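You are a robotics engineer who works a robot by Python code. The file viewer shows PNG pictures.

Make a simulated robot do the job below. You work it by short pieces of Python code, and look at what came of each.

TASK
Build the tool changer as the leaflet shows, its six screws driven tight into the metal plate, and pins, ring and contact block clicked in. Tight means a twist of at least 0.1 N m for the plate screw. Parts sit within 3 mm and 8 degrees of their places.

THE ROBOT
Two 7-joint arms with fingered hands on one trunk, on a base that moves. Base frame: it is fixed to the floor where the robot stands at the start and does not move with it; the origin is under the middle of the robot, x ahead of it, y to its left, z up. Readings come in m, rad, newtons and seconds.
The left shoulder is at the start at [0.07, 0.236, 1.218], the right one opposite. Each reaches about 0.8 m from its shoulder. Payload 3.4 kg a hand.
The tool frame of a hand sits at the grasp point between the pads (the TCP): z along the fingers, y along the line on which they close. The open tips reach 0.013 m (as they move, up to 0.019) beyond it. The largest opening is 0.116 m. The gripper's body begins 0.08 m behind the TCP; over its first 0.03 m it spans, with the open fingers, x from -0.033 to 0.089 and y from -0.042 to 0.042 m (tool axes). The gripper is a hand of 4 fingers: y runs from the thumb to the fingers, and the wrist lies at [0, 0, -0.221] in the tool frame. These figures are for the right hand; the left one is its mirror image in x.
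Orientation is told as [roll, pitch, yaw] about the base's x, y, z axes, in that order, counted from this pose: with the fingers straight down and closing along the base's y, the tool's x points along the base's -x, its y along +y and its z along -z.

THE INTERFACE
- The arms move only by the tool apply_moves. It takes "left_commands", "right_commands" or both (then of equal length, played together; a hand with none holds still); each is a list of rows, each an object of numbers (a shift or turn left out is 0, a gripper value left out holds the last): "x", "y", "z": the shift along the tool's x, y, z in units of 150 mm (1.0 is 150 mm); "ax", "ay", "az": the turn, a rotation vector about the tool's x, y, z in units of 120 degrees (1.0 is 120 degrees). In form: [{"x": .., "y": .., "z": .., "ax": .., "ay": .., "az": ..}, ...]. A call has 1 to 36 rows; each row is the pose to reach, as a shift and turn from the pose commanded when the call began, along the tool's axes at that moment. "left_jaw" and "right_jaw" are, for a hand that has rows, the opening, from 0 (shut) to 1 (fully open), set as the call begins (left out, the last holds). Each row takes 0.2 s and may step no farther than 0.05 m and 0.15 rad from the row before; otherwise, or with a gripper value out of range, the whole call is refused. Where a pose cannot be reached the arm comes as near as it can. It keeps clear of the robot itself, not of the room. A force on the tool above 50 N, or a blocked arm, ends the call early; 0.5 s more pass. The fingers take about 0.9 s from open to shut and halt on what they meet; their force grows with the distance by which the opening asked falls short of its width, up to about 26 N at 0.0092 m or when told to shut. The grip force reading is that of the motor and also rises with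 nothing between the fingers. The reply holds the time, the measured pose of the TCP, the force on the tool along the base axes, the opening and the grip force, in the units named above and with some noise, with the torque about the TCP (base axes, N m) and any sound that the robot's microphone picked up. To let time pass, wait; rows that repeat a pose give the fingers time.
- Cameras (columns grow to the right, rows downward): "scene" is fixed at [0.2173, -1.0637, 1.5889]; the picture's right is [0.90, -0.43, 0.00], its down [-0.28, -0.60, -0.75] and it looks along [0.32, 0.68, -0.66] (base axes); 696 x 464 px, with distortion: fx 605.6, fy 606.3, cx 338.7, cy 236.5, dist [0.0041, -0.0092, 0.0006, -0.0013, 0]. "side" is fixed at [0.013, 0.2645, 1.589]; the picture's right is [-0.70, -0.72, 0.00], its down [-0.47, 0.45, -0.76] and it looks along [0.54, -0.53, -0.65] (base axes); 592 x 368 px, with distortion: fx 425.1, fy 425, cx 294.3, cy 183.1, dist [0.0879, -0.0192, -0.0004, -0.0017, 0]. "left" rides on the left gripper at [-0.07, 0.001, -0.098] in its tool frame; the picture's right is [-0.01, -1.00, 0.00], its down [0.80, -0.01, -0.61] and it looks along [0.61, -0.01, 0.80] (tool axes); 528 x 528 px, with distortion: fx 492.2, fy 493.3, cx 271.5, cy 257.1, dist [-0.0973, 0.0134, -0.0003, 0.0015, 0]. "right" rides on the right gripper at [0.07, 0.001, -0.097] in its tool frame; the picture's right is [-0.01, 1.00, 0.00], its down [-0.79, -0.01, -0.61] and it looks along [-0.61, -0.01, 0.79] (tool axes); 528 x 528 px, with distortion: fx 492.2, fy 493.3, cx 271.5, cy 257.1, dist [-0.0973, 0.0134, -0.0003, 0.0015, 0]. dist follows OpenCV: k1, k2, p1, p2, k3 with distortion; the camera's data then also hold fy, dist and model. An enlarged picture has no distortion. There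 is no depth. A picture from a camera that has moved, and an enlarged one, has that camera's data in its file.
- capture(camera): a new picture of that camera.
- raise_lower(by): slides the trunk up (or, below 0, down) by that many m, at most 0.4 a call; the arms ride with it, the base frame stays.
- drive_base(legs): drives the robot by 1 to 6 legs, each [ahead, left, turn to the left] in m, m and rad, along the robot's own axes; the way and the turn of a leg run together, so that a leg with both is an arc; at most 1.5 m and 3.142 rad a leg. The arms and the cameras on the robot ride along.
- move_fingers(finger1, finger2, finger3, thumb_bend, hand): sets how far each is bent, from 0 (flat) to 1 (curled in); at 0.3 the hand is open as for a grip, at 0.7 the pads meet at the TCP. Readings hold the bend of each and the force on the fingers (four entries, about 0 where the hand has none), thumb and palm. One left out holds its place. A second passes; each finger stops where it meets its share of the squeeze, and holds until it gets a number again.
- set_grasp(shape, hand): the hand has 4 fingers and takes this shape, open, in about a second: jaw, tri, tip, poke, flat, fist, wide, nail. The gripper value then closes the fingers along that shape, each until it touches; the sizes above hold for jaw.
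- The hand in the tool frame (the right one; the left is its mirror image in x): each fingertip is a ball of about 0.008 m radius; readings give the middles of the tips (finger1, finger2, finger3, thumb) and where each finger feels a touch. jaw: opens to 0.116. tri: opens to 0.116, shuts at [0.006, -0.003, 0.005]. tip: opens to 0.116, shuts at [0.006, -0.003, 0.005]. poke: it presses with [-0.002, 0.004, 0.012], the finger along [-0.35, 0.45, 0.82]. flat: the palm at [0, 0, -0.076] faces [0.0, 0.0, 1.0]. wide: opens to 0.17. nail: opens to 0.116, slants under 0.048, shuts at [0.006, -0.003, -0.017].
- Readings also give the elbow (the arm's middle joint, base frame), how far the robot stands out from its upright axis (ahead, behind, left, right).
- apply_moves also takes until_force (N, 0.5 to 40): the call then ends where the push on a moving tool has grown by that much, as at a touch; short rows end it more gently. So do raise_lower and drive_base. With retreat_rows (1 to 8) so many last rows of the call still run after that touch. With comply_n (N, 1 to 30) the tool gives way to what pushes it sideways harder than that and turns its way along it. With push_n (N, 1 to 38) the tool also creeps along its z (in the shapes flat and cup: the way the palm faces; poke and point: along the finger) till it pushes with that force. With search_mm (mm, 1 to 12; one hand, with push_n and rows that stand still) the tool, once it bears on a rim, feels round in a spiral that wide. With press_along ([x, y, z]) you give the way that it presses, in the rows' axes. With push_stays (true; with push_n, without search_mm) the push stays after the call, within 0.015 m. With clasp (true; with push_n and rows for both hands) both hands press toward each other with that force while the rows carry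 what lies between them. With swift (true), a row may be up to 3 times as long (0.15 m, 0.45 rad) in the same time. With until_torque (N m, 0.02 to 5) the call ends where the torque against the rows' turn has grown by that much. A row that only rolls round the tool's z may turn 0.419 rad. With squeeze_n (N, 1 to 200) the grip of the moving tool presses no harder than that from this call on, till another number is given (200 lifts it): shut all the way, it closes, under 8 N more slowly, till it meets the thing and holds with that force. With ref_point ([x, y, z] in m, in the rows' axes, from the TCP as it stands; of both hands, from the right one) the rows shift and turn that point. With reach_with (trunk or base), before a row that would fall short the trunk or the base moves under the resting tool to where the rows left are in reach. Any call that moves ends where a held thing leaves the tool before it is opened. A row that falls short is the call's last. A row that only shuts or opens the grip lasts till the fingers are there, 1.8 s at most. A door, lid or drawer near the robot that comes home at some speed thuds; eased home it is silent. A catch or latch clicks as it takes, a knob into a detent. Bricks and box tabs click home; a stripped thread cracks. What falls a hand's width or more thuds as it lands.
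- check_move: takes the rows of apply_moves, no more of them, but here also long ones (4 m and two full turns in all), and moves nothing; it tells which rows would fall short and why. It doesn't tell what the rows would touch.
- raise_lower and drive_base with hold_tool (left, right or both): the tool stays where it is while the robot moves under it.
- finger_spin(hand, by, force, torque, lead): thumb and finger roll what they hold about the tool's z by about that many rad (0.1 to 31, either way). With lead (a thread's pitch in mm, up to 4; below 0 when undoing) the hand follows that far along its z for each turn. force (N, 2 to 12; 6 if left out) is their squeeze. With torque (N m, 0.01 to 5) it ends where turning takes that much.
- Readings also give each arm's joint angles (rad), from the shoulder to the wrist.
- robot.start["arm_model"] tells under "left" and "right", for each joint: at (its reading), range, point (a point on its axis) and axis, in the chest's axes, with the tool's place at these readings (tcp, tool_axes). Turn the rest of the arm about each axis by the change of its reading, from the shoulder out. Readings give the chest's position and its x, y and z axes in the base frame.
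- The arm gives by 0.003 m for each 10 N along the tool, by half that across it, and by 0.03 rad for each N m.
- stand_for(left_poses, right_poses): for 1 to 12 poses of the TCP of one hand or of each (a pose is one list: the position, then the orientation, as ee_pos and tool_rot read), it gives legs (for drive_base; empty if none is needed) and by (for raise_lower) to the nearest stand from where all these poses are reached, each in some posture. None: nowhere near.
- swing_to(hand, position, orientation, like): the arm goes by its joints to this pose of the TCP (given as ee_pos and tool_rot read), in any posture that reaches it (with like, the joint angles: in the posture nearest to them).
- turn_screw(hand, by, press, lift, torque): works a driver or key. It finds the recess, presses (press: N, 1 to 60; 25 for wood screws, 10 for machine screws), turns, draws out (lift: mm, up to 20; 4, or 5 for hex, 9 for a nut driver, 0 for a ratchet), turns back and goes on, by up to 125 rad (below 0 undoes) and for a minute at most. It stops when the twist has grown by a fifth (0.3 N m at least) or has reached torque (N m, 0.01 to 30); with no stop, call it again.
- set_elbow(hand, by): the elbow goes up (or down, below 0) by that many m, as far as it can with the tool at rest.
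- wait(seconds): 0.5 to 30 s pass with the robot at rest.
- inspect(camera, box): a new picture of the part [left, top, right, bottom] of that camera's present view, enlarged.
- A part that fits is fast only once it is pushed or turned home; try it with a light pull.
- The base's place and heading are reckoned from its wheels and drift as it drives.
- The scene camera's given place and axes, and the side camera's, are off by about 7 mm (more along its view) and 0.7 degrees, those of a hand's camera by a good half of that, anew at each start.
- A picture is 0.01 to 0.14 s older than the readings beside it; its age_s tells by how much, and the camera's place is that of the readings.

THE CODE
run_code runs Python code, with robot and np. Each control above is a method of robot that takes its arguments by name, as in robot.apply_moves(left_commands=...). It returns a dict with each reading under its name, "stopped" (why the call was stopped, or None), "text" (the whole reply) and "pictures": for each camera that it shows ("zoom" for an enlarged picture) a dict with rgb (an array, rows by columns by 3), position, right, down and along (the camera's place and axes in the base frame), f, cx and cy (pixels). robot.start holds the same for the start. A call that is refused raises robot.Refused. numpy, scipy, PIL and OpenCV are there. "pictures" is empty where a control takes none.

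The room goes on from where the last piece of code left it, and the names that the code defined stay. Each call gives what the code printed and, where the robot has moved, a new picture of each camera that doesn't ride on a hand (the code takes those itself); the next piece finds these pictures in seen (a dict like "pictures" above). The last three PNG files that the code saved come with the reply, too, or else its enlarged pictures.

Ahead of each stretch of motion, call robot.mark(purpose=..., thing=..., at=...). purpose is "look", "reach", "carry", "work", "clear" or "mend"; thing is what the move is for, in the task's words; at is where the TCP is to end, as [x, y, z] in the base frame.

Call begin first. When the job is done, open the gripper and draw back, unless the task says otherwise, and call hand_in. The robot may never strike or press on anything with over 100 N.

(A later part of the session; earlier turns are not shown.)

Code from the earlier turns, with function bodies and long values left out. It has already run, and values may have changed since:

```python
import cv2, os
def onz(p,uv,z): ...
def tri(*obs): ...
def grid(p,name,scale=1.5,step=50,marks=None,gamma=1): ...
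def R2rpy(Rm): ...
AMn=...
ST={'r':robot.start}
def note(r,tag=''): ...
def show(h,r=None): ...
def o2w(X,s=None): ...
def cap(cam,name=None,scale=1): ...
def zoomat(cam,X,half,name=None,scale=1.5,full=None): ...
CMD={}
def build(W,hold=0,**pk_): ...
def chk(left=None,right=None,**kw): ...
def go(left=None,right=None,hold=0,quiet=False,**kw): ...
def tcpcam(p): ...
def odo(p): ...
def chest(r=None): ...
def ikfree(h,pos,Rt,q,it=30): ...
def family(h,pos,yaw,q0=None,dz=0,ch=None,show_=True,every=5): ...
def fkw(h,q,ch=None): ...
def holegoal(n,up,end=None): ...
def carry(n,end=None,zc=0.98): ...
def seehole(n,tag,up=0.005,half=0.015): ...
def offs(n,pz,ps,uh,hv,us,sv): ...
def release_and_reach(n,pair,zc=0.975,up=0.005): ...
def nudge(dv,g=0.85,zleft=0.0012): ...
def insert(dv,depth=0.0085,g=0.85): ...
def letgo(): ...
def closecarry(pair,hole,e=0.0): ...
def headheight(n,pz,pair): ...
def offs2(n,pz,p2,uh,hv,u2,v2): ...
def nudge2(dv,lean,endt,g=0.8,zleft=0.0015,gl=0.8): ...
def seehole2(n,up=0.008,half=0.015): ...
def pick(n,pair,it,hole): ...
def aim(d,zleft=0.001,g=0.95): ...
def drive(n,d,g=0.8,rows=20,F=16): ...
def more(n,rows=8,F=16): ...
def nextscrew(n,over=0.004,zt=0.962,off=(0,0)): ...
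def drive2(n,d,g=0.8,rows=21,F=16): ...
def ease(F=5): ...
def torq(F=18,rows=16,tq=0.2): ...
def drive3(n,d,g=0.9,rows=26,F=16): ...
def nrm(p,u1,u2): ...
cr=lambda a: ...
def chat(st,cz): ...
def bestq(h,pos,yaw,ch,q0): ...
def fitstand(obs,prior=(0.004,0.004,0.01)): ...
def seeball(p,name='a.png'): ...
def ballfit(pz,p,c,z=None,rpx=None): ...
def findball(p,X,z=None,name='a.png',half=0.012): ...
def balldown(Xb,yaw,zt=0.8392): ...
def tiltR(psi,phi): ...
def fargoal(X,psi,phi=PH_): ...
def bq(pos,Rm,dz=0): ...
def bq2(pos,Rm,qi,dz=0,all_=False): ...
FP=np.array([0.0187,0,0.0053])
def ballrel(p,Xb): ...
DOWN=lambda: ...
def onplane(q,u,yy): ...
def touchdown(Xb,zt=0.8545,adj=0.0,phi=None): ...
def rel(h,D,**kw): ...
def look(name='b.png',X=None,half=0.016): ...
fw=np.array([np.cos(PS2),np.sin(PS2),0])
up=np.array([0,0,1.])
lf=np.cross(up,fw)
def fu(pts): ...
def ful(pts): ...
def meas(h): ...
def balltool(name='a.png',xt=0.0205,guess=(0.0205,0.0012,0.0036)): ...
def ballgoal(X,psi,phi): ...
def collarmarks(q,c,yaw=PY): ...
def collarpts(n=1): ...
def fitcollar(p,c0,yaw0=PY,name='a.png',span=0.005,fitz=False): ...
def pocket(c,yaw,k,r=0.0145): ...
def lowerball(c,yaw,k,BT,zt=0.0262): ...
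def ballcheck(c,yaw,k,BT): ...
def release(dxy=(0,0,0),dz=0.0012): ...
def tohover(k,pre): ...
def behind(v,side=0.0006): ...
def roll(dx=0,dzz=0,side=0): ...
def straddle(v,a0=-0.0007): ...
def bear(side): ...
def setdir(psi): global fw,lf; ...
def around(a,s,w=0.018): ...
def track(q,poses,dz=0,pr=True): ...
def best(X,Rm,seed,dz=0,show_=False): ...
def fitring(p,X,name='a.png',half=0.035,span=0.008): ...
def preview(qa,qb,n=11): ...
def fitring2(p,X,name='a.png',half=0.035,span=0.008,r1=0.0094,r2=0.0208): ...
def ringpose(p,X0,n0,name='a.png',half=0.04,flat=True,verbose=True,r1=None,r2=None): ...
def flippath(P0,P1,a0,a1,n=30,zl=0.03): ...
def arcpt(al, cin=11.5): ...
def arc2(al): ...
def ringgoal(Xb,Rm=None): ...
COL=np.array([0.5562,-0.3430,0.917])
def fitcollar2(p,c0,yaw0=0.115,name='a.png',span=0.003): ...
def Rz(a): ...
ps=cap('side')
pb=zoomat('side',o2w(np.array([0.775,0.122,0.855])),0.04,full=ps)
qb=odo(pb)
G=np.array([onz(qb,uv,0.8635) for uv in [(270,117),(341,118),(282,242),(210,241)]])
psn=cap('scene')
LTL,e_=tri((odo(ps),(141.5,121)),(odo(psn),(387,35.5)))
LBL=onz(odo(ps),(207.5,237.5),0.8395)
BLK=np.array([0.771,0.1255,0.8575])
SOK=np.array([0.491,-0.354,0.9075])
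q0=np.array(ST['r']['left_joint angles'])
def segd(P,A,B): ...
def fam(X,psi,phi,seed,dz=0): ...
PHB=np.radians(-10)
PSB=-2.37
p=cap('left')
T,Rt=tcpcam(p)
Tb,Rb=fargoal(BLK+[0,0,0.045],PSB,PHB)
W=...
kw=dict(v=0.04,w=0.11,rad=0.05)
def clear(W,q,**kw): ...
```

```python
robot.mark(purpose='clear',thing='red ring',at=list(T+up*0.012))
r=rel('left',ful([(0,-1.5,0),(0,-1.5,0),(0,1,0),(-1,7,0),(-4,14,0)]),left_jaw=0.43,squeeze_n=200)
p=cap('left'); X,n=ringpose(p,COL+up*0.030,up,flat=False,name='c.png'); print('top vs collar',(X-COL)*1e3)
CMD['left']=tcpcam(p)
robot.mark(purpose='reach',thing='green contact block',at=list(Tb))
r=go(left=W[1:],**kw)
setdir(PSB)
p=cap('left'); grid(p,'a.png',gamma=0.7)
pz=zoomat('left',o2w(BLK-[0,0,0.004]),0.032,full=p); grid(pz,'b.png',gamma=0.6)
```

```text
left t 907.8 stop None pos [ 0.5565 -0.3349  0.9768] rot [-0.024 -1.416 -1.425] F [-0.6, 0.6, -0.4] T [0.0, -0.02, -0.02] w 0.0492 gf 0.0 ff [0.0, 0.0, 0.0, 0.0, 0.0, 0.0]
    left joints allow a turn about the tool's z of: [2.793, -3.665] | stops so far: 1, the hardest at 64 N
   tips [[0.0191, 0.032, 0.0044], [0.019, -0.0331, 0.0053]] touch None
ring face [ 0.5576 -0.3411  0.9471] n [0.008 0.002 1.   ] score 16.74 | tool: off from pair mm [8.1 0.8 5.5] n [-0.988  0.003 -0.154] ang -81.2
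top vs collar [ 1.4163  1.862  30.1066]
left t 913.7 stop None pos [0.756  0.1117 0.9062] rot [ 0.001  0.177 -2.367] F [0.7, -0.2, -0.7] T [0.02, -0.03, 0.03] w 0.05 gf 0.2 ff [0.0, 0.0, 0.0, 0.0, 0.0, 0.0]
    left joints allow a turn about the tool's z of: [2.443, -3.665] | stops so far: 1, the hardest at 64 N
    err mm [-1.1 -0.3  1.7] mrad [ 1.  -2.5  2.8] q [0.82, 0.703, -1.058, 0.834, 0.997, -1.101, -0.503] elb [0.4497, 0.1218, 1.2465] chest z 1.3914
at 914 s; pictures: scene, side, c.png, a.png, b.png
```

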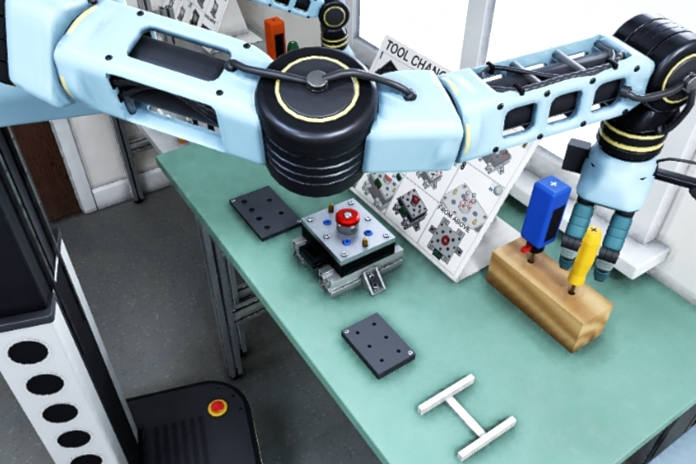

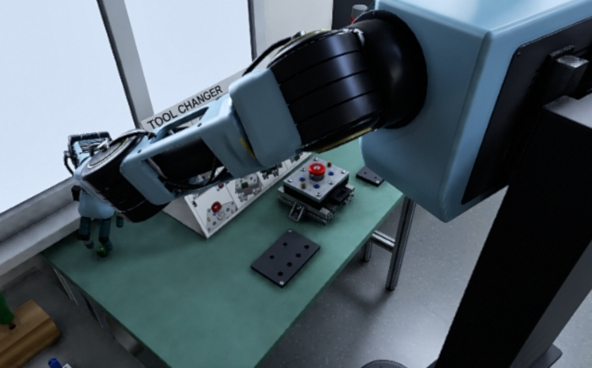

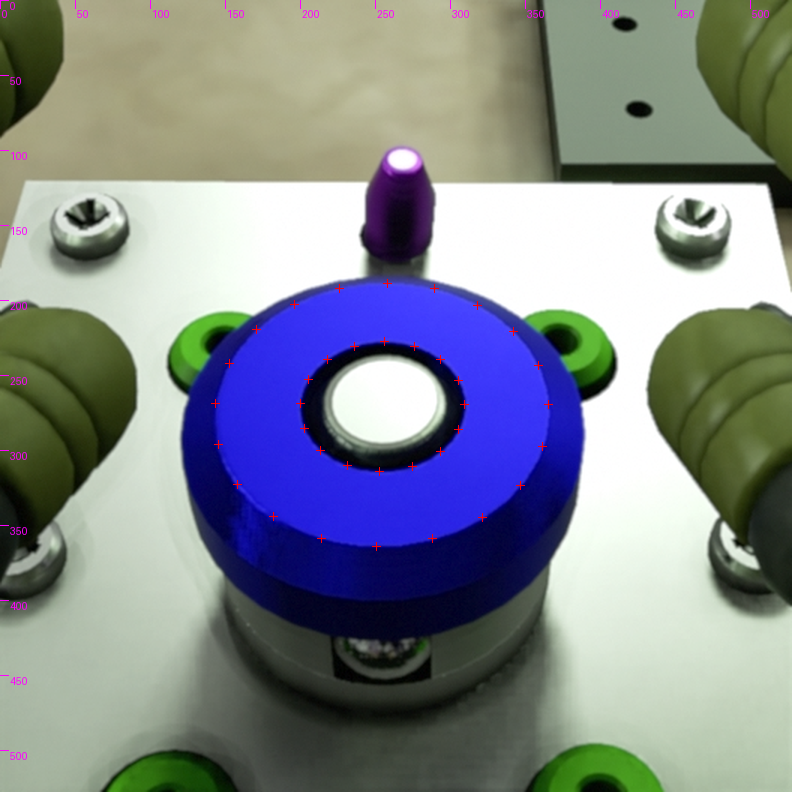

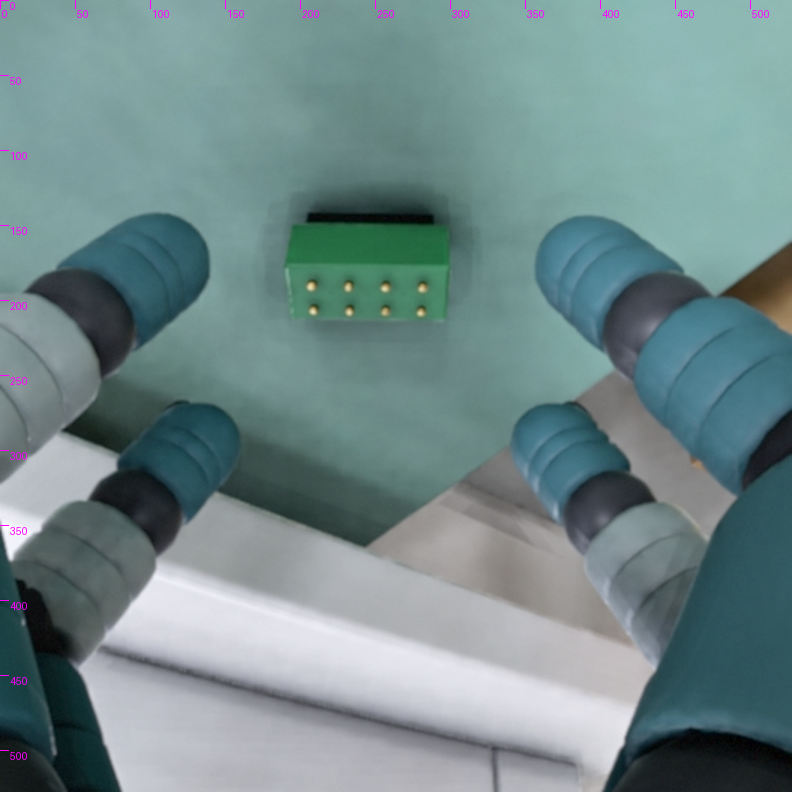

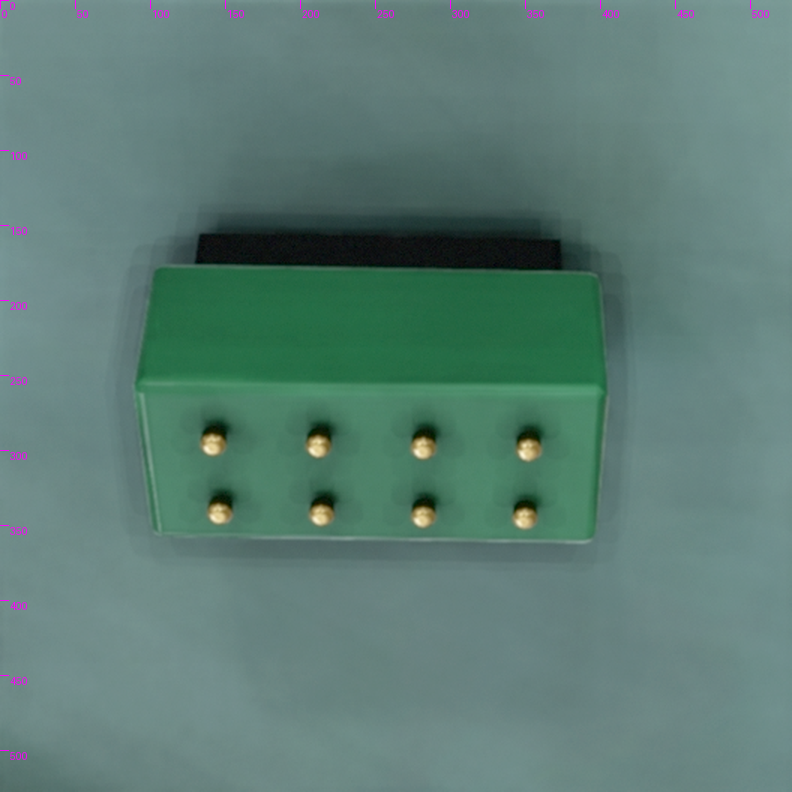

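```python
q=odo(pz)
for zt in (0.8615,0.8635,0.8655):
    G=np.array([onz(q,uv,zt) for uv in [(91,255),(404,260),(396,360),(103,356)]]); cG=G.mean(0)
    ax=(G[1]+G[2]-G[0]-G[3]); ax/=np.linalg.norm(ax)
    Pl=np.array([onz(q,uv,0.8395) for uv in [(133,156),(373,160)]])
    zb=min(np.arange(0.84,0.86,0.0001),key=lambda z:abs((onz(q,(250,180),z)-G[:2].mean(0))@fw))
    print(zt,np.round(cG,4),'dims',np.round(np.linalg.norm(np.diff(np.r_[G,G[:1]],axis=0),axis=1)*1e3,1),'ang',np.arctan2(ax[1],ax[0]),'green bottom',round(zb,4),'plug len',np.linalg.norm(Pl[1]-Pl[0])*1e3,'plug half width',(Pl.mean(0)-cG)@fw*1e3,'lat',(Pl.mean(0)-cG)@lf*1e3)
T,Rt=tcpcam(p); print(T+Rt@FP,R2rpy(Rt))
```

```text
0.8615 [0.7722 0.1242 0.8615] dims [36.  15.6 36.1 15.7] ang 2.337999332937477 green bottom 0.8465 plug len 30.338768201122363 plug half width 6.196487028485443 lat 0.022737077636033647
0.8635 [0.7709 0.1231 0.8635] dims [35.4 15.4 35.5 15.4] ang 2.3379993329374793 green bottom 0.8487 plug len 30.338768201122363 plug half width 4.482033684125412 lat 0.12291815845565568
0.8655 [0.7696 0.122  0.8655] dims [34.8 15.1 35.  15.2] ang 2.3379993329374793 green bottom 0.8509 plug len 30.338768201122363 plug half width 2.7675803397654 lat 0.22309923927529737
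[0.7699 0.1258 0.9041] [-0.001   0.1788 -2.365 ]
at 914 s; pictures: none, as the robot has not moved
```

```python
BLK=np.array([0.772,0.124,0.8575]); PSB=-2.374; setdir(PSB)
CMD['left']=(T,Rt); Tb,Rb=fargoal(BLK,PSB,PHB)
W=[(Tb+up*0.018,Rb),(Tb,Rb)]
robot.mark(purpose='reach',thing='green contact block',at=list(Tb))
r=go(left=W,v=0.012,w=0.05,rad=0.01)
def blockpose(p,X0,yaw0,name='b.png',half=0.032):
    """fit the eight gold contacts + green box; X0 = top centre"""
    pz=zoomat(p['cam'],o2w(X0-[0,0,0.008]),half,full=p); q=odo(pz); im=pz['rgb'].astype(np.float32)
    m=((im[...,0]-im[...,2]>25)&(im[...,0]>im[...,1]*0.98)&(im[...,0]>70)).astype(np.uint8)
    nl,lab,st,ce=cv2.connectedComponentsWithStats(cv2.morphologyEx(m,cv2.MORPH_CLOSE,np.ones((7,7)))); ce=[c_ for c_,s_ in zip(ce[1:],st[1:]) if 15<s_[4]<600]
    grid(pz,name,gamma=0.6,marks=ce); return pz,q,np.array(ce)
p=cap('left'); T,Rt=tcpcam(p); print('pair',T+Rt@FP)
pz,q,ce=blockpose(p,BLK+[0,0,0.004],PSB); print(np.round(ce,1)); print(np.mean([onz(q,u,0.8635) for u in ce],0))
```

```text
left t 916.1 stop None pos [0.7577 0.1096 0.8596] rot [-0.002  0.177 -2.375] F [0.6, -0.2, -0.4] T [-0.02, 0.06, 0.01] w 0.05 gf 0.0 ff [0.0, 0.1, 0.0, 0.0, 0.0, 0.1]
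    left joints allow a turn about the tool's z of: [2.269, -3.665] | stops so far: 1, the hardest at 64 N
    err mm [-0.4 -1.   0.1] mrad [ 3.1 -0.4 -0.7] q [0.855, 0.511, -1.089, 0.468, 1.042, -0.951, -0.658] elb [0.4657, 0.0707, 1.2369] chest z 1.3891
pair [0.7713 0.1241 0.8571]
[[154.9 315.6]
 [226.2 316. ]
 [296.5 316.4]
 [367.2 316.8]
 [160.1 351.3]
 [228.9 351.5]
 [296.5 352.1]
 [365.1 352.1]]
[0.7729 0.1246 0.8635]
at 916 s; pictures: scene, side, b.png
```

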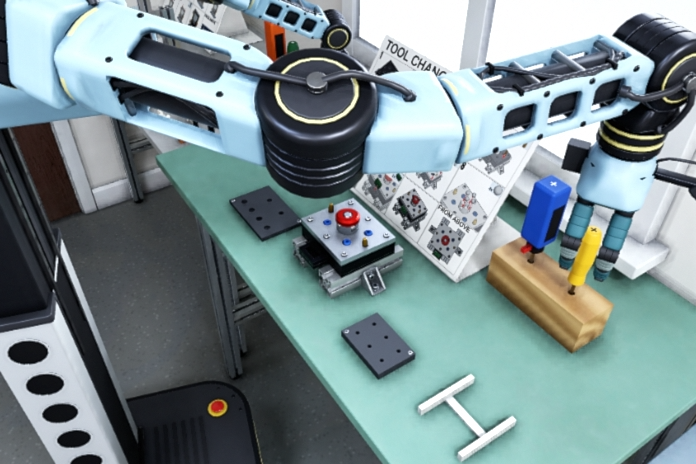

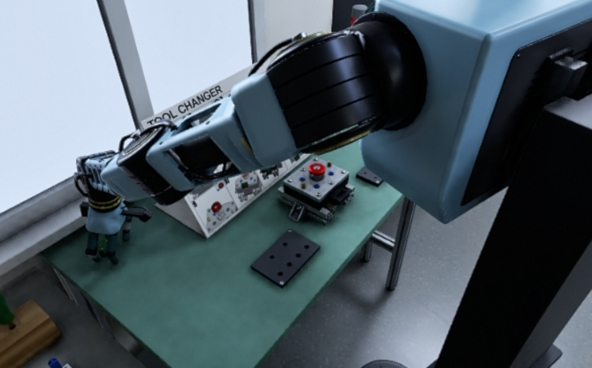

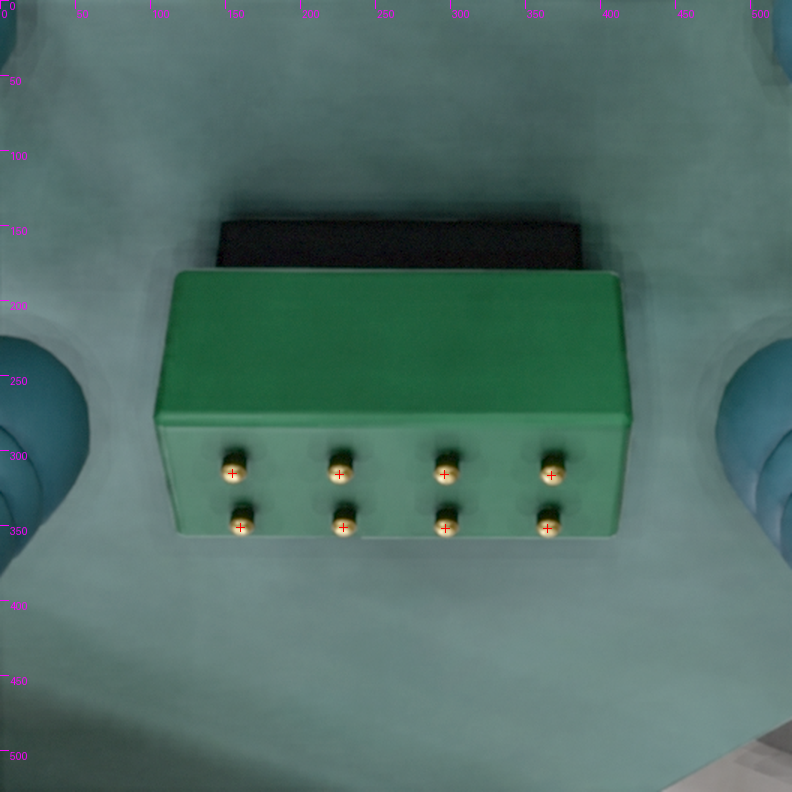

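```python
ce0=ce.copy(); q0b=q; G0=np.array([onz(q,uv,0.862) for uv in [(103,277),(421,280),(412,357),(118,356)]]); print(G0.mean(0),np.linalg.norm(np.diff(np.r_[G0,G0[:1]],axis=0),axis=1))
r=rel('left',ful([(0,0,0.6)]*5),left_jaw=0.23,squeeze_n=10)
r=note(robot.wait(seconds=0.6)); show('left')
p=cap('left'); T,Rt=tcpcam(p); pz,q,ce=blockpose(p,T+Rt@FP+[0,0,0.0045],PSB,'a.png')
if min(r['left_finger forces'][1:3])>2:
    robot.mark(purpose='carry',thing='green contact block',at=list(T+up*0.03))
    r=rel('left',ful([(0,1.5,0),(0,6,0),(0,14,0),(0,24,0),(0,30,0)]))
    p=cap('left'); T,Rt=tcpcam(p); pz,q,ce=blockpose(p,T+Rt@FP+[0,0,0.0045],PSB,'b.png'); print(np.round(ce,1))
```

```text
[0.7721 0.1241 0.862 ] [0.0359 0.0153 0.0362 0.0156]
left t 918.6 stop None pos [0.7587 0.1091 0.8608] rot [ 0.     0.179 -2.375] F [0.5, -0.8, 0.7] T [0.04, -0.06, -0.02] w 0.0259 gf 0.1 ff [0.0, 4.9, 4.2, 0.0, 0.0, 0.1]
    left joints allow a turn about the tool's z of: [2.269, -3.665] | stops so far: 1, the hardest at 64 N
   tips [[0.019, 0.0246, 0.0059], [0.0193, -0.0239, 0.0063]] touch [None, [0.0188, 0.0185, 0.0051], [0.0191, -0.018, 0.0058], None]
left t 919.2 stop None pos [0.7585 0.1094 0.8605] rot [-0.002  0.177 -2.375] F [0.8, 0.0, 2.2] T [0.03, -0.02, -0.02] w 0.0265 gf 0.0 ff [0.0, 6.4, 5.9, 0.0, 0.0, 0.0]
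    stops so far: 1, the hardest at 64 N
left t 920.9 stop None pos [0.7587 0.1095 0.8905] rot [-0.002  0.177 -2.375] F [-0.3, -0.1, 0.0] T [0.03, 0.01, -0.01] w 0.0262 gf 0.1 ff [0.1, 9.4, 9.3, 0.1, 0.0, 0.0]
    left joints allow a turn about the tool's z of: [2.443, -3.665] | stops so far: 1, the hardest at 64 N
   tips [[0.0185, 0.0231, 0.0048], [0.0191, -0.0236, 0.0045]] touch [None, [0.0188, 0.0178, 0.0048], [0.019, -0.0183, 0.0054], None]
[[156.3 314.3]
 [226.4 314.9]
 [297.2 315.6]
 [367.7 315.7]
 [161.6 350. ]
 [229.3 350.3]
 [297.4 350.9]
 [365.  351.3]]
at 921 s; pictures: scene, side, a.png, b.png
```

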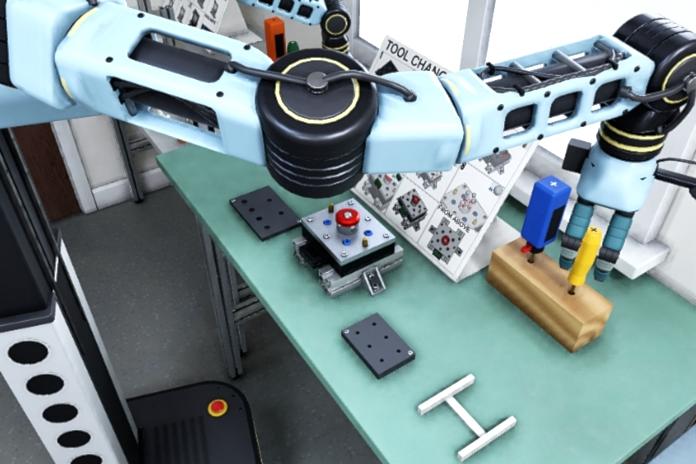

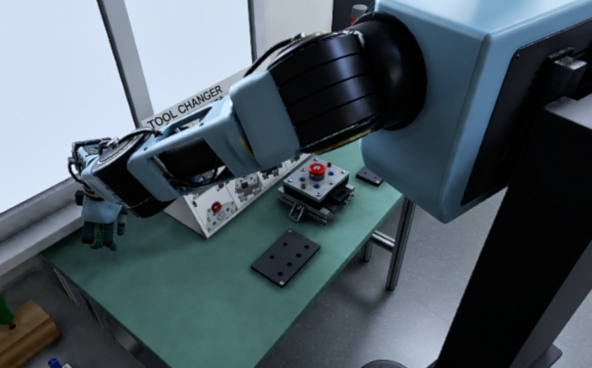

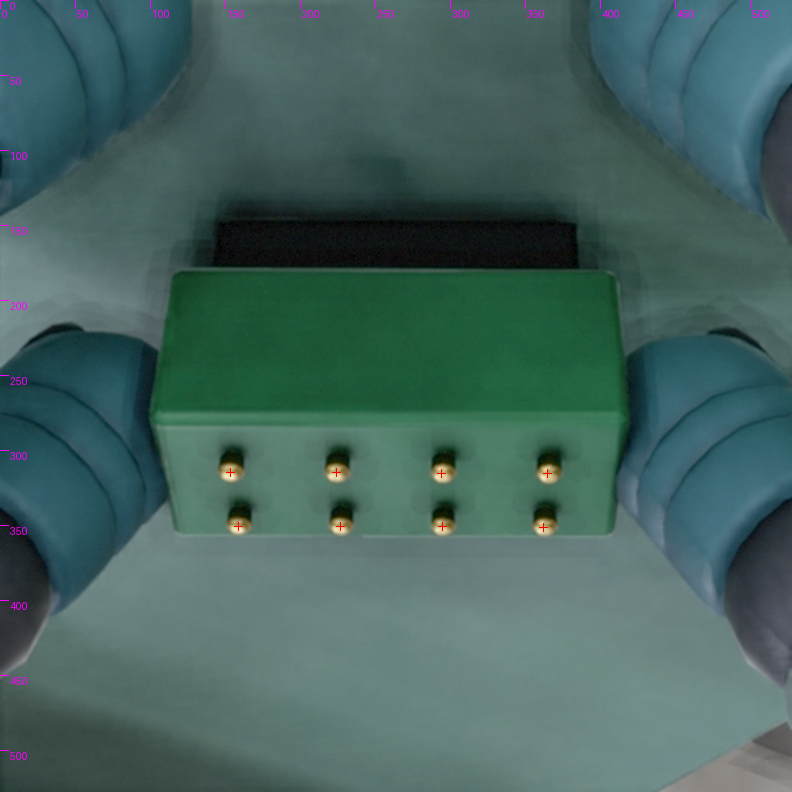

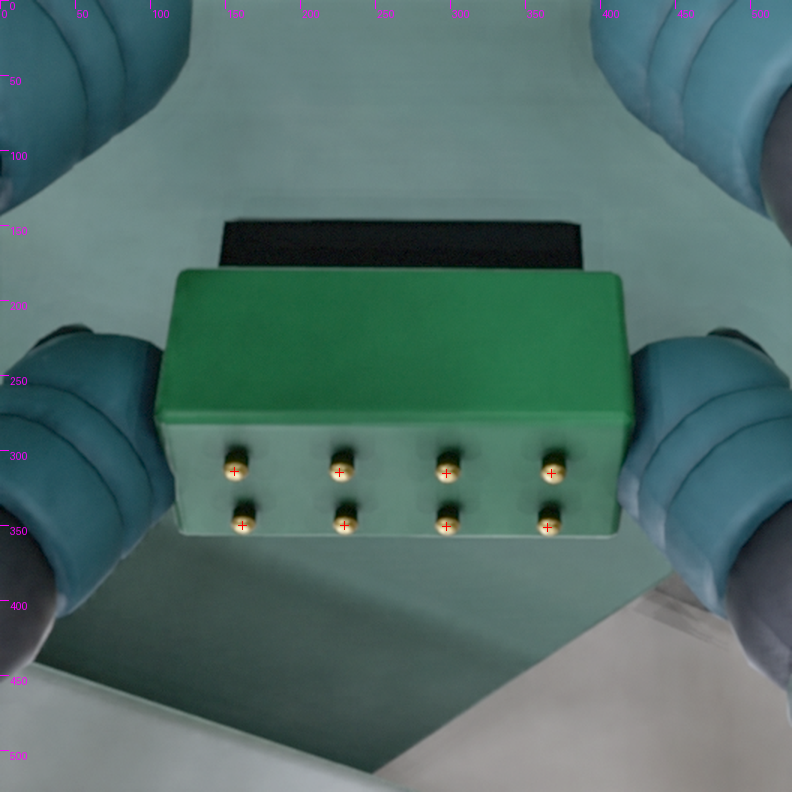

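```python
CMD['left']=(T,Rt); PSS=0.115-np.pi
def bg(X,psi): return fargoal(X,psi,PHB)
W=[bg([0.745,0.115,0.93],-2.39),bg([0.60,0.06,0.975],-2.55),bg([0.50,-0.12,0.985],-2.85),bg([0.485,-0.33,0.97],PSS),bg([0.489,-0.353,0.9405],PSS)]
kw=dict(v=0.036,w=0.08,rad=0.05)
r=chk(left=W+[bg([0.491,-0.353,0.905],PSS)],**kw); qS=clear(W,np.array(ST['r']['left_joint angles']),**kw)
if 'every row is in reach' in r['text']:
    robot.mark(purpose='carry',thing='green contact block',at=list(W[-1][0]))
    r=go(left=W,**kw); setdir(PSS)
    p=cap('left'); T,Rt=tcpcam(p); pzb,q,ce=blockpose(p,T+Rt@FP+[0,0,0.0045],PSS,'a.png'); print(np.round(ce,1))
    pz=zoomat('left',o2w(np.array([0.491,-0.354,0.908])),0.04,full=p); grid(pz,'b.png',gamma=0.5)
    grid(p,'c.png',gamma=0.7)
```

```text
21 rows: every row is in reach
left fingertips at the last pose, as now bent (base frame): [[0.455, -0.377, 0.902], [0.493, -0.375, 0.908], [0.488, -0.328, 0.908], [0.451, -0.335, 0.901]]
0 [0.752 0.108 0.9  ] [ 0.82  0.71 -1.09  0.85  1.   -1.09 -0.49] leaf hand 0.083 arm 0.139 low 0.881 0.0
2 [0.71  0.094 0.937] [ 0.74  0.94 -1.09  1.31  0.99 -1.19 -0.29] leaf hand 0.080 arm 0.162 low 0.918 0.0
4 [0.649 0.072 0.957] [ 0.64  1.13 -1.1   1.69  0.97 -1.21 -0.14] leaf hand 0.080 arm 0.206 low 0.939 0.0
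6 [0.591 0.044 0.974] [ 0.58  1.24 -1.12  1.99  0.91 -1.24  0.  ] leaf hand 0.097 arm 0.254 low 0.955 0.0
8 [ 0.55  -0.009  0.98 ] [ 0.56  1.19 -1.16  2.16  0.8  -1.33  0.09] leaf hand 0.103 arm 0.286 low 0.962 0.0
10 [ 0.516 -0.067  0.984] [ 0.56  1.05 -1.22  2.24  0.69 -1.47  0.15] leaf hand 0.142 arm 0.321 low 0.965 0.0
12 [ 0.487 -0.128  0.985] [ 0.58  0.85 -1.29  2.25  0.6  -1.6   0.19] leaf hand 0.191 arm 0.359 low 0.967 0.0
14 [ 0.476 -0.195  0.982] [ 0.61  0.6  -1.35  2.13  0.55 -1.7   0.21] leaf hand 0.210 arm 0.362 low 0.963 0.0
16 [ 0.471 -0.262  0.977] [ 0.65  0.35 -1.39  1.94  0.53 -1.73  0.2 ] leaf hand 0.244 arm 0.356 low 0.959 0.0
18 [ 0.467 -0.329  0.967] [ 0.68  0.12 -1.43  1.7   0.52 -1.7   0.16] leaf hand 0.287 arm 0.353 low 0.949 0.0
20 [ 0.47  -0.355  0.942] [ 0.67  0.02 -1.45  1.52  0.5  -1.61  0.14] leaf hand 0.297 arm 0.359 low 0.924 0.0
left t 926.7 stop None pos [ 0.4696 -0.3525  0.9438] rot [ 0.011  0.174 -3.025] F [-0.9, 0.1, 0.0] T [0.0, -0.01, 0.0] w 0.0261 gf 0.2 ff [0.0, 18.6, 18.7, 0.0, 0.0, 0.1]
    left joints allow a turn about the tool's z of: [3.665, -2.094] | stops so far: 1, the hardest at 64 N
    err mm [-0.2  2.7  1.3] mrad [-10.8  -0.7  -0.3] q [0.667, 0.049, -1.449, 1.559, 0.489, -1.609, 0.138] elb [0.4197, -0.0498, 1.1754] chest z 1.3907
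[[153.5 314.5]
 [223.9 315.1]
 [294.3 315.3]
 [364.7 315.7]
 [158.7 350.2]
 [226.5 350.3]
 [294.3 350.8]
 [361.8 351.2]
 [395.1 519.2]]
at 927 s; pictures: scene, side, a.png, b.png, c.png
```

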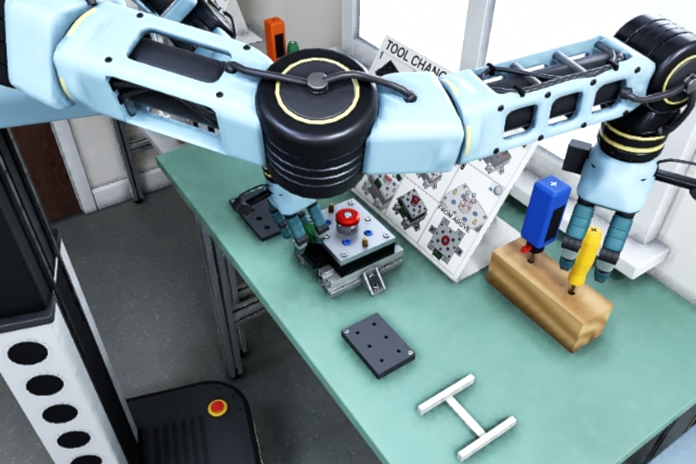

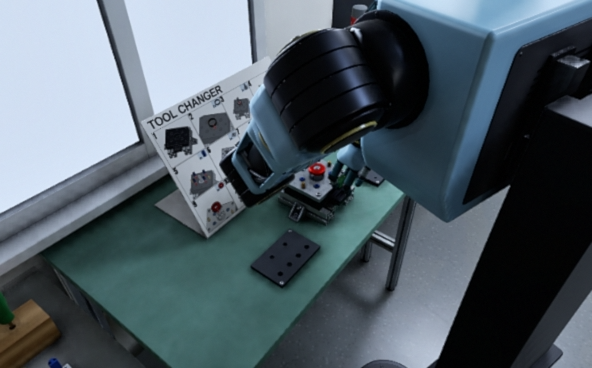

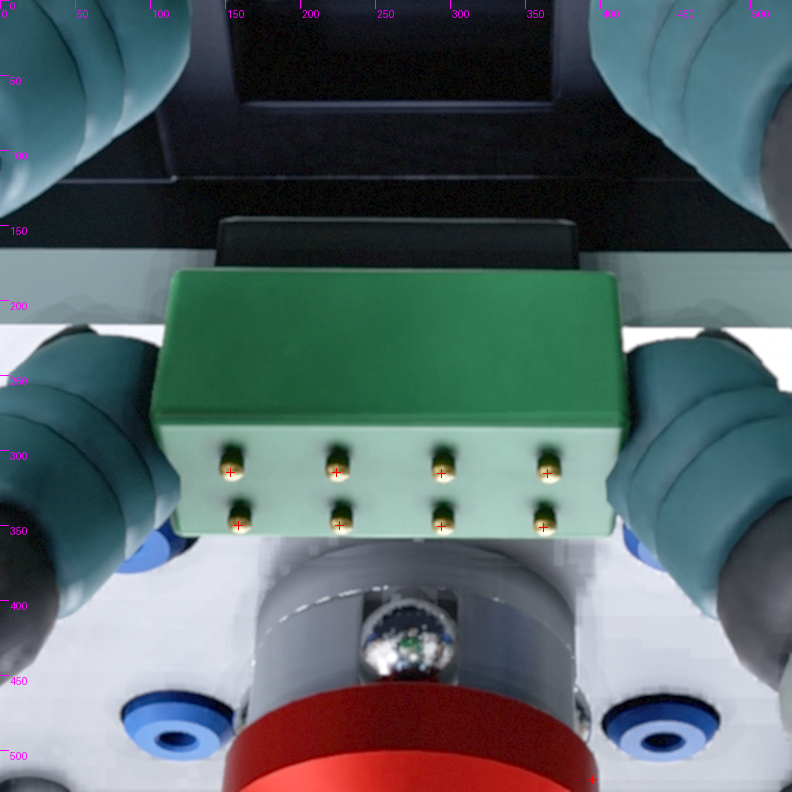

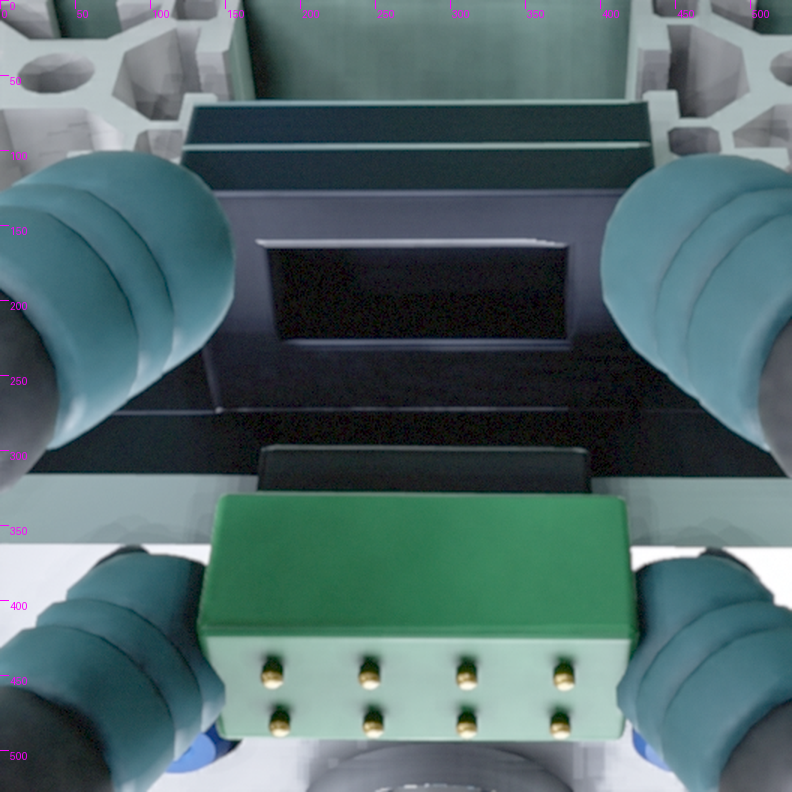

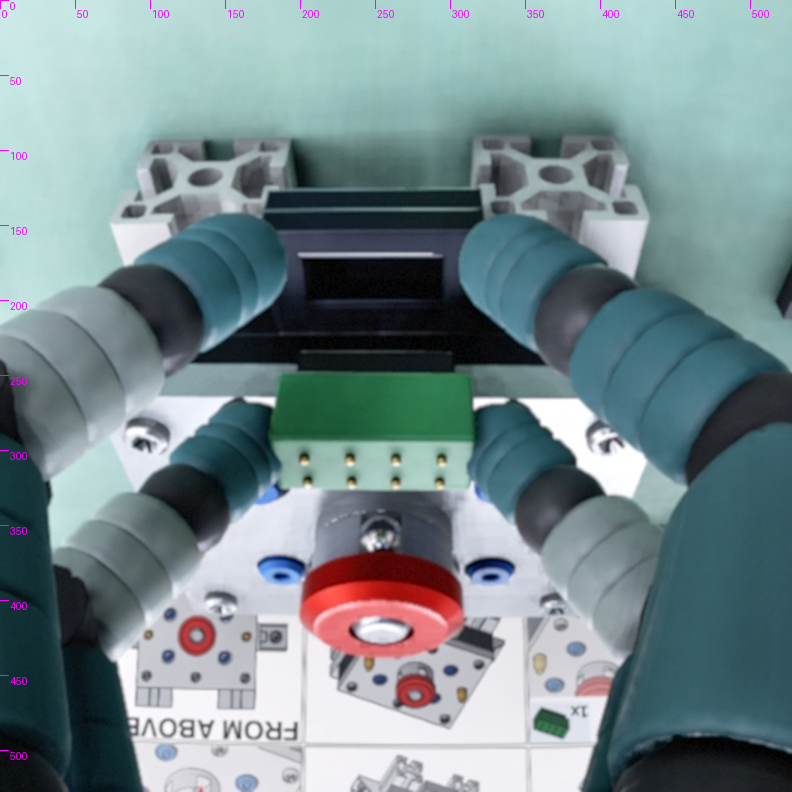

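```python
q=odo(pz)
for zs in (0.8965,0.8975,0.8985):
    S=np.array([onz(q,uv,zs) for uv in [(171,160),(381,162),(380,231),(185,230)]]); ax=S[1]+S[2]-S[0]-S[3]
    print(zs,np.round(S.mean(0),4),np.round(np.linalg.norm(np.diff(np.r_[S,S[:1]],axis=0),axis=1)*1e3,1),'ang',np.arctan2(ax[1],ax[0]))
# block in the tool frame from the contacts (pose at the pick is known)
p_=q0b
Pp=T+Rt@FP; print('pair',Pp)
zp=Pp[2]-0.0176
PB=np.array([onz(q,uv,zp) for uv in [(176,298),(391,299)]]); ax=PB[1]-PB[0]; print('plug near edge',np.round(PB,4),np.linalg.norm(ax),np.arctan2(ax[1],ax[0]),'centre',PB.mean(0)-fw*0.0055)
Gt=np.array([onz(q,uv,Pp[2]+0.0049) for uv in [(133,421),(425,425),(418,494),(146,492)]]); ax=Gt[1]+Gt[2]-Gt[0]-Gt[3]; print('top',Gt.mean(0),np.round(np.linalg.norm(np.diff(np.r_[Gt,Gt[:1]],axis=0),axis=1)*1e3,1),np.arctan2(ax[1],ax[0]))
pr=cap('right'); pzr=zoomat('right',o2w(np.array([0.491,-0.354,0.915])),0.045,full=pr); grid(pzr,'a.png',gamma=0.5)
pzs=zoomat('scene',o2w(np.array([0.491,-0.354,0.915])),0.04); grid(pzs,'c.png',gamma=0.5)
```

```text
0.8965 [ 0.4866 -0.3528  0.8965] [32.3 14.  31.9 14.2] ang 1.6952312040535424
0.8975 [ 0.4858 -0.3528  0.8975] [32.  13.9 31.7 14.1] ang 1.6952312040535429
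0.8985 [ 0.4849 -0.3529  0.8985] [31.8 13.8 31.4 14. ] ang 1.695231204053544
pair [ 0.4884 -0.3505  0.9408]
plug near edge [[ 0.4844 -0.3664  0.9232]
 [ 0.4806 -0.3368  0.9232]] 0.029815583015239715 1.699014520235329 centre [ 0.4879 -0.351   0.9232]
top [ 0.4892 -0.3506  0.9457] [36.1 15.  36.5 15.4] 1.6902612576470155
at 927 s; pictures: a.png, c.png
```

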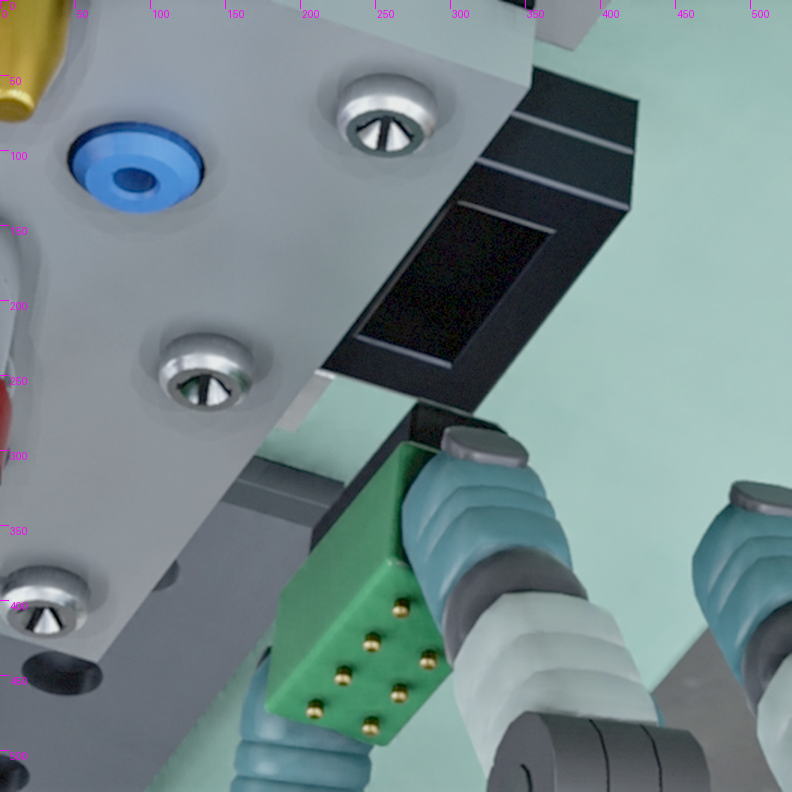

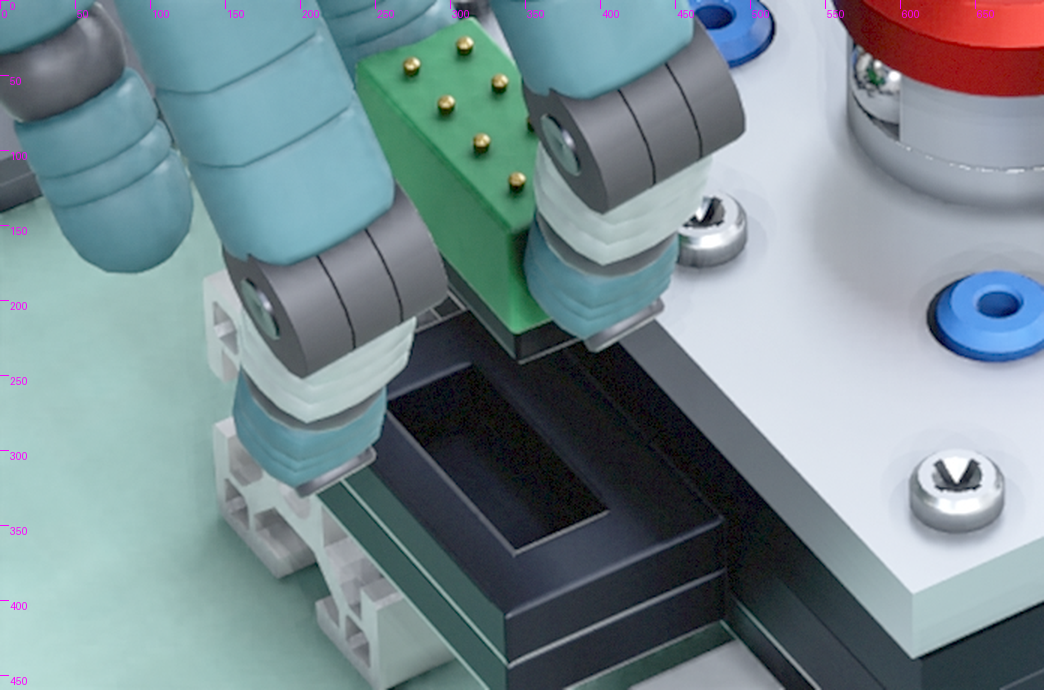

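```python
qs=odo(pzs); qr=odo(pzr)
for dzz in (0.0237,0.0257,0.0277):
    a=onz(qs,(346,241),0.8975+dzz)-(onz(qs,(344,369),0.8975)+(-fw*0.001-lf*0.001))
    b=onz(qr,(279,268),0.8975+dzz+0.0005)-(onz(qr,(306,134),0.8975)+(fw*0.001-lf*0.001))
    Sc=np.mean([onz(q,uv,0.9232+0.0-dzz) for uv in [(171,160),(381,162),(380,231),(185,230)]],0); c_=np.array([0.4884,-0.3508,0.9232])-Sc
    print(dzz,[np.round([v@fw*1e3,v@lf*1e3],1) for v in (a,b,c_)])
print(fw,lf)
```

```text
0.0237 [array([-3.3, -4.4]), array([-1.1, -4.6]), array([-4.5, -1.6])]
0.0257 [array([-2.2, -2.5]), array([-2.2, -1.8]), array([-2.9, -1.7])]
0.0277 [array([-1.1, -0.5]), array([-3.2,  1. ]), array([-1.2, -1.8])]
[-0.9934 -0.1147  0.    ] [ 0.1147 -0.9934  0.    ]
at 927 s; pictures: none, as the robot has not moved
```

```python
robot.mark(purpose='carry',thing='green contact block',at=list(T+ful([(2.4,-23,1.9)])[0]))
r=rel('left',ful([(0.4,-2,0.3),(1.4,-8,1.1),(2.1,-15,1.7),(2.4,-20.5,1.9),(2.4,-23,1.9)]))
p=cap('left'); T,Rt=tcpcam(p); Pp=T+Rt@FP; print('pair',Pp)
pz=zoomat('left',o2w(Pp-[0,0,0.015]),0.028,full=p); grid(pz,'b.png',gamma=0.5)
pr=cap('right'); pzr=zoomat('right',o2w(np.array([0.491,-0.354,0.902])),0.03,full=pr); grid(pzr,'a.png',gamma=0.5)
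pzs=zoomat('scene',o2w(np.array([0.491,-0.354,0.905])),0.035); grid(pzs,'c.png',gamma=0.5)
```

```text
left t 928.3 stop None pos [ 0.467  -0.3575  0.922 ] rot [ 0.011  0.175 -3.025] F [0.2, -0.7, -0.2] T [0.01, 0.02, -0.01] w 0.0261 gf 0.0 ff [0.0, 21.2, 21.2, 0.1, 0.0, 0.1]
    left joints allow a turn about the tool's z of: [3.665, -2.094] | stops so far: 1, the hardest at 64 N
   tips [[0.0185, 0.0231, 0.0048], [0.0193, -0.0226, 0.0045]] touch [None, [0.0183, 0.0179, 0.0057], [0.019, -0.0177, 0.0057], None]
pair [ 0.4858 -0.3527  0.9178]
at 928 s; pictures: scene, side, b.png, a.png, c.png
```

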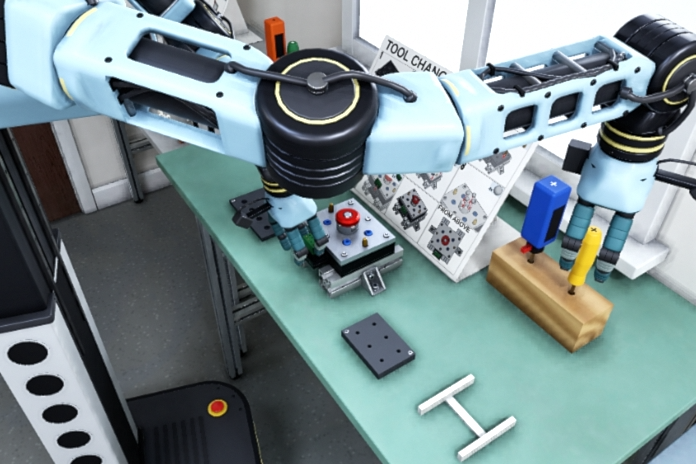

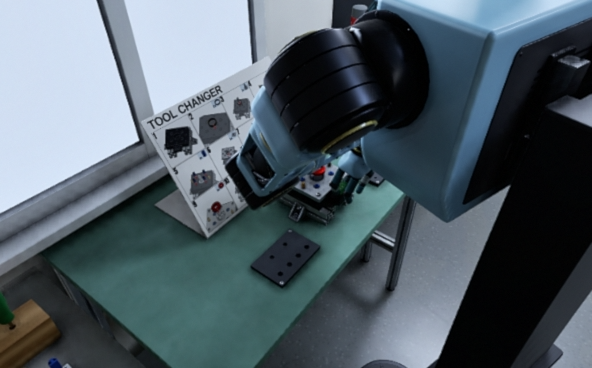

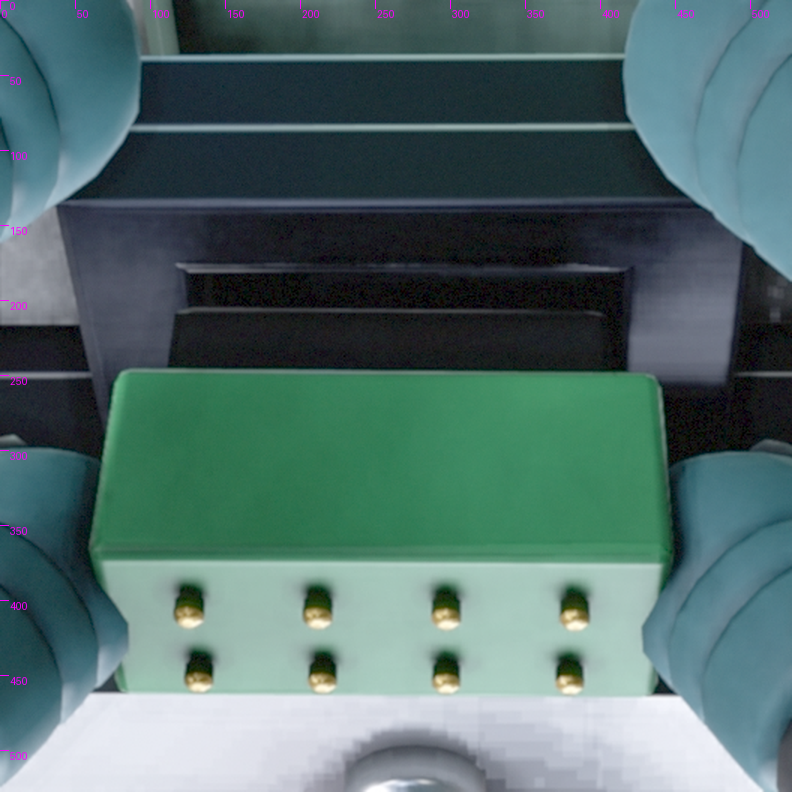

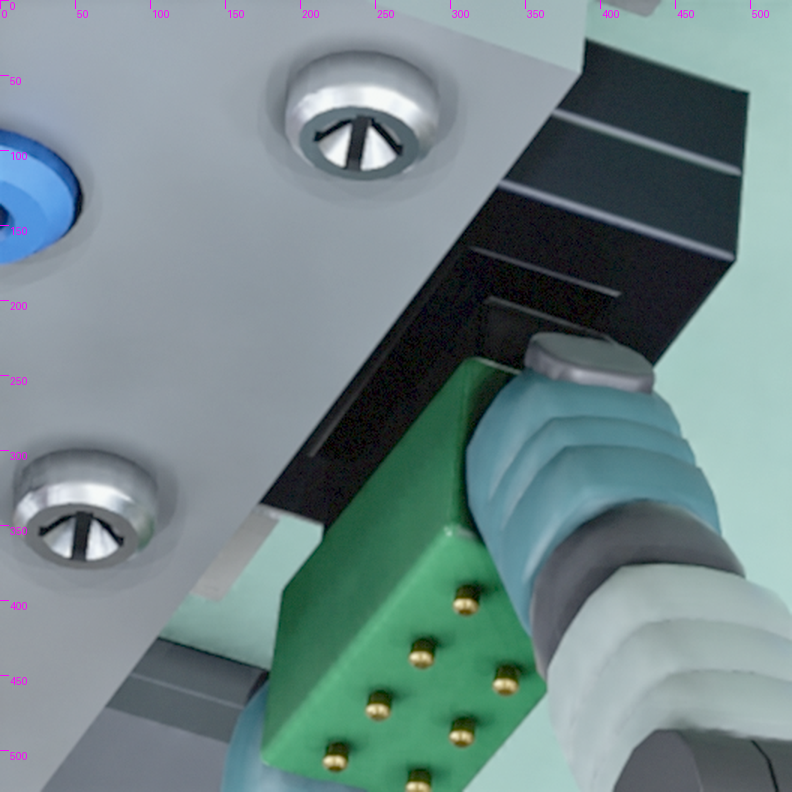

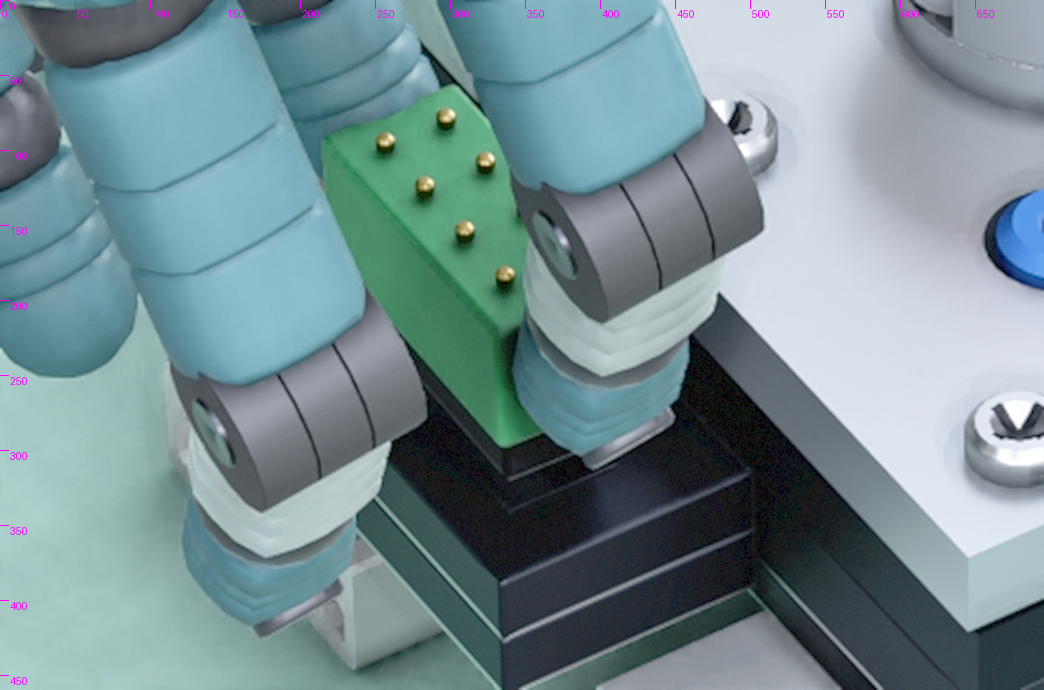

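```python
robot.mark(purpose='work',thing='green contact block',at=list(T-[0,0,0.0105]))
r=rel('left',ful([(0,-1,-0.35)]+[(0,-z,-0.35) for z in np.arange(2.2,17,1.2)]),until_force=14)
p=cap('left'); T,Rt=tcpcam(p); Pp=T+Rt@FP; print('pair',Pp)
pz=zoomat('left',o2w(Pp-[0,0,0.012]),0.028,full=p); grid(pz,'b.png',gamma=0.5)
pzs=zoomat('scene',o2w(np.array([0.491,-0.354,0.905])),0.035); grid(pzs,'c.png',gamma=0.5)
```

```text
left t 931.0 stop stopped in row 11 (left hand): the force on the tool changed by as much as was asked; the commanded pose now lies on the row's line, as far along as the tool got pos [ 0.4672 -0.3558  0.9171] rot [ 0.01   0.185 -3.024] F [-0.3, 0.6, 3.2] T [0.04, -0.02, 0.0] w 0.0261 gf 0.0 ff [0.0, 24.1, 24.9, 0.0, 0.0, 0.0]
    left joints allow a turn about the tool's z of: [3.665, -1.92] | stops so far: 1, the hardest at 64 N | stopped in row 11 (left hand): the force on the tool changed by as much as was asked; the commanded pose now lies on the row's line, as far along as the tool got
   tips [[0.0185, 0.0231, 0.0048], [0.0193, -0.0226, 0.0045]] touch [None, [0.0194, 0.0172, 0.0047], [0.0197, -0.0176, 0.0046], None]
pair [ 0.4861 -0.354   0.9141]
at 931 s; pictures: scene, side, b.png, c.png
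```

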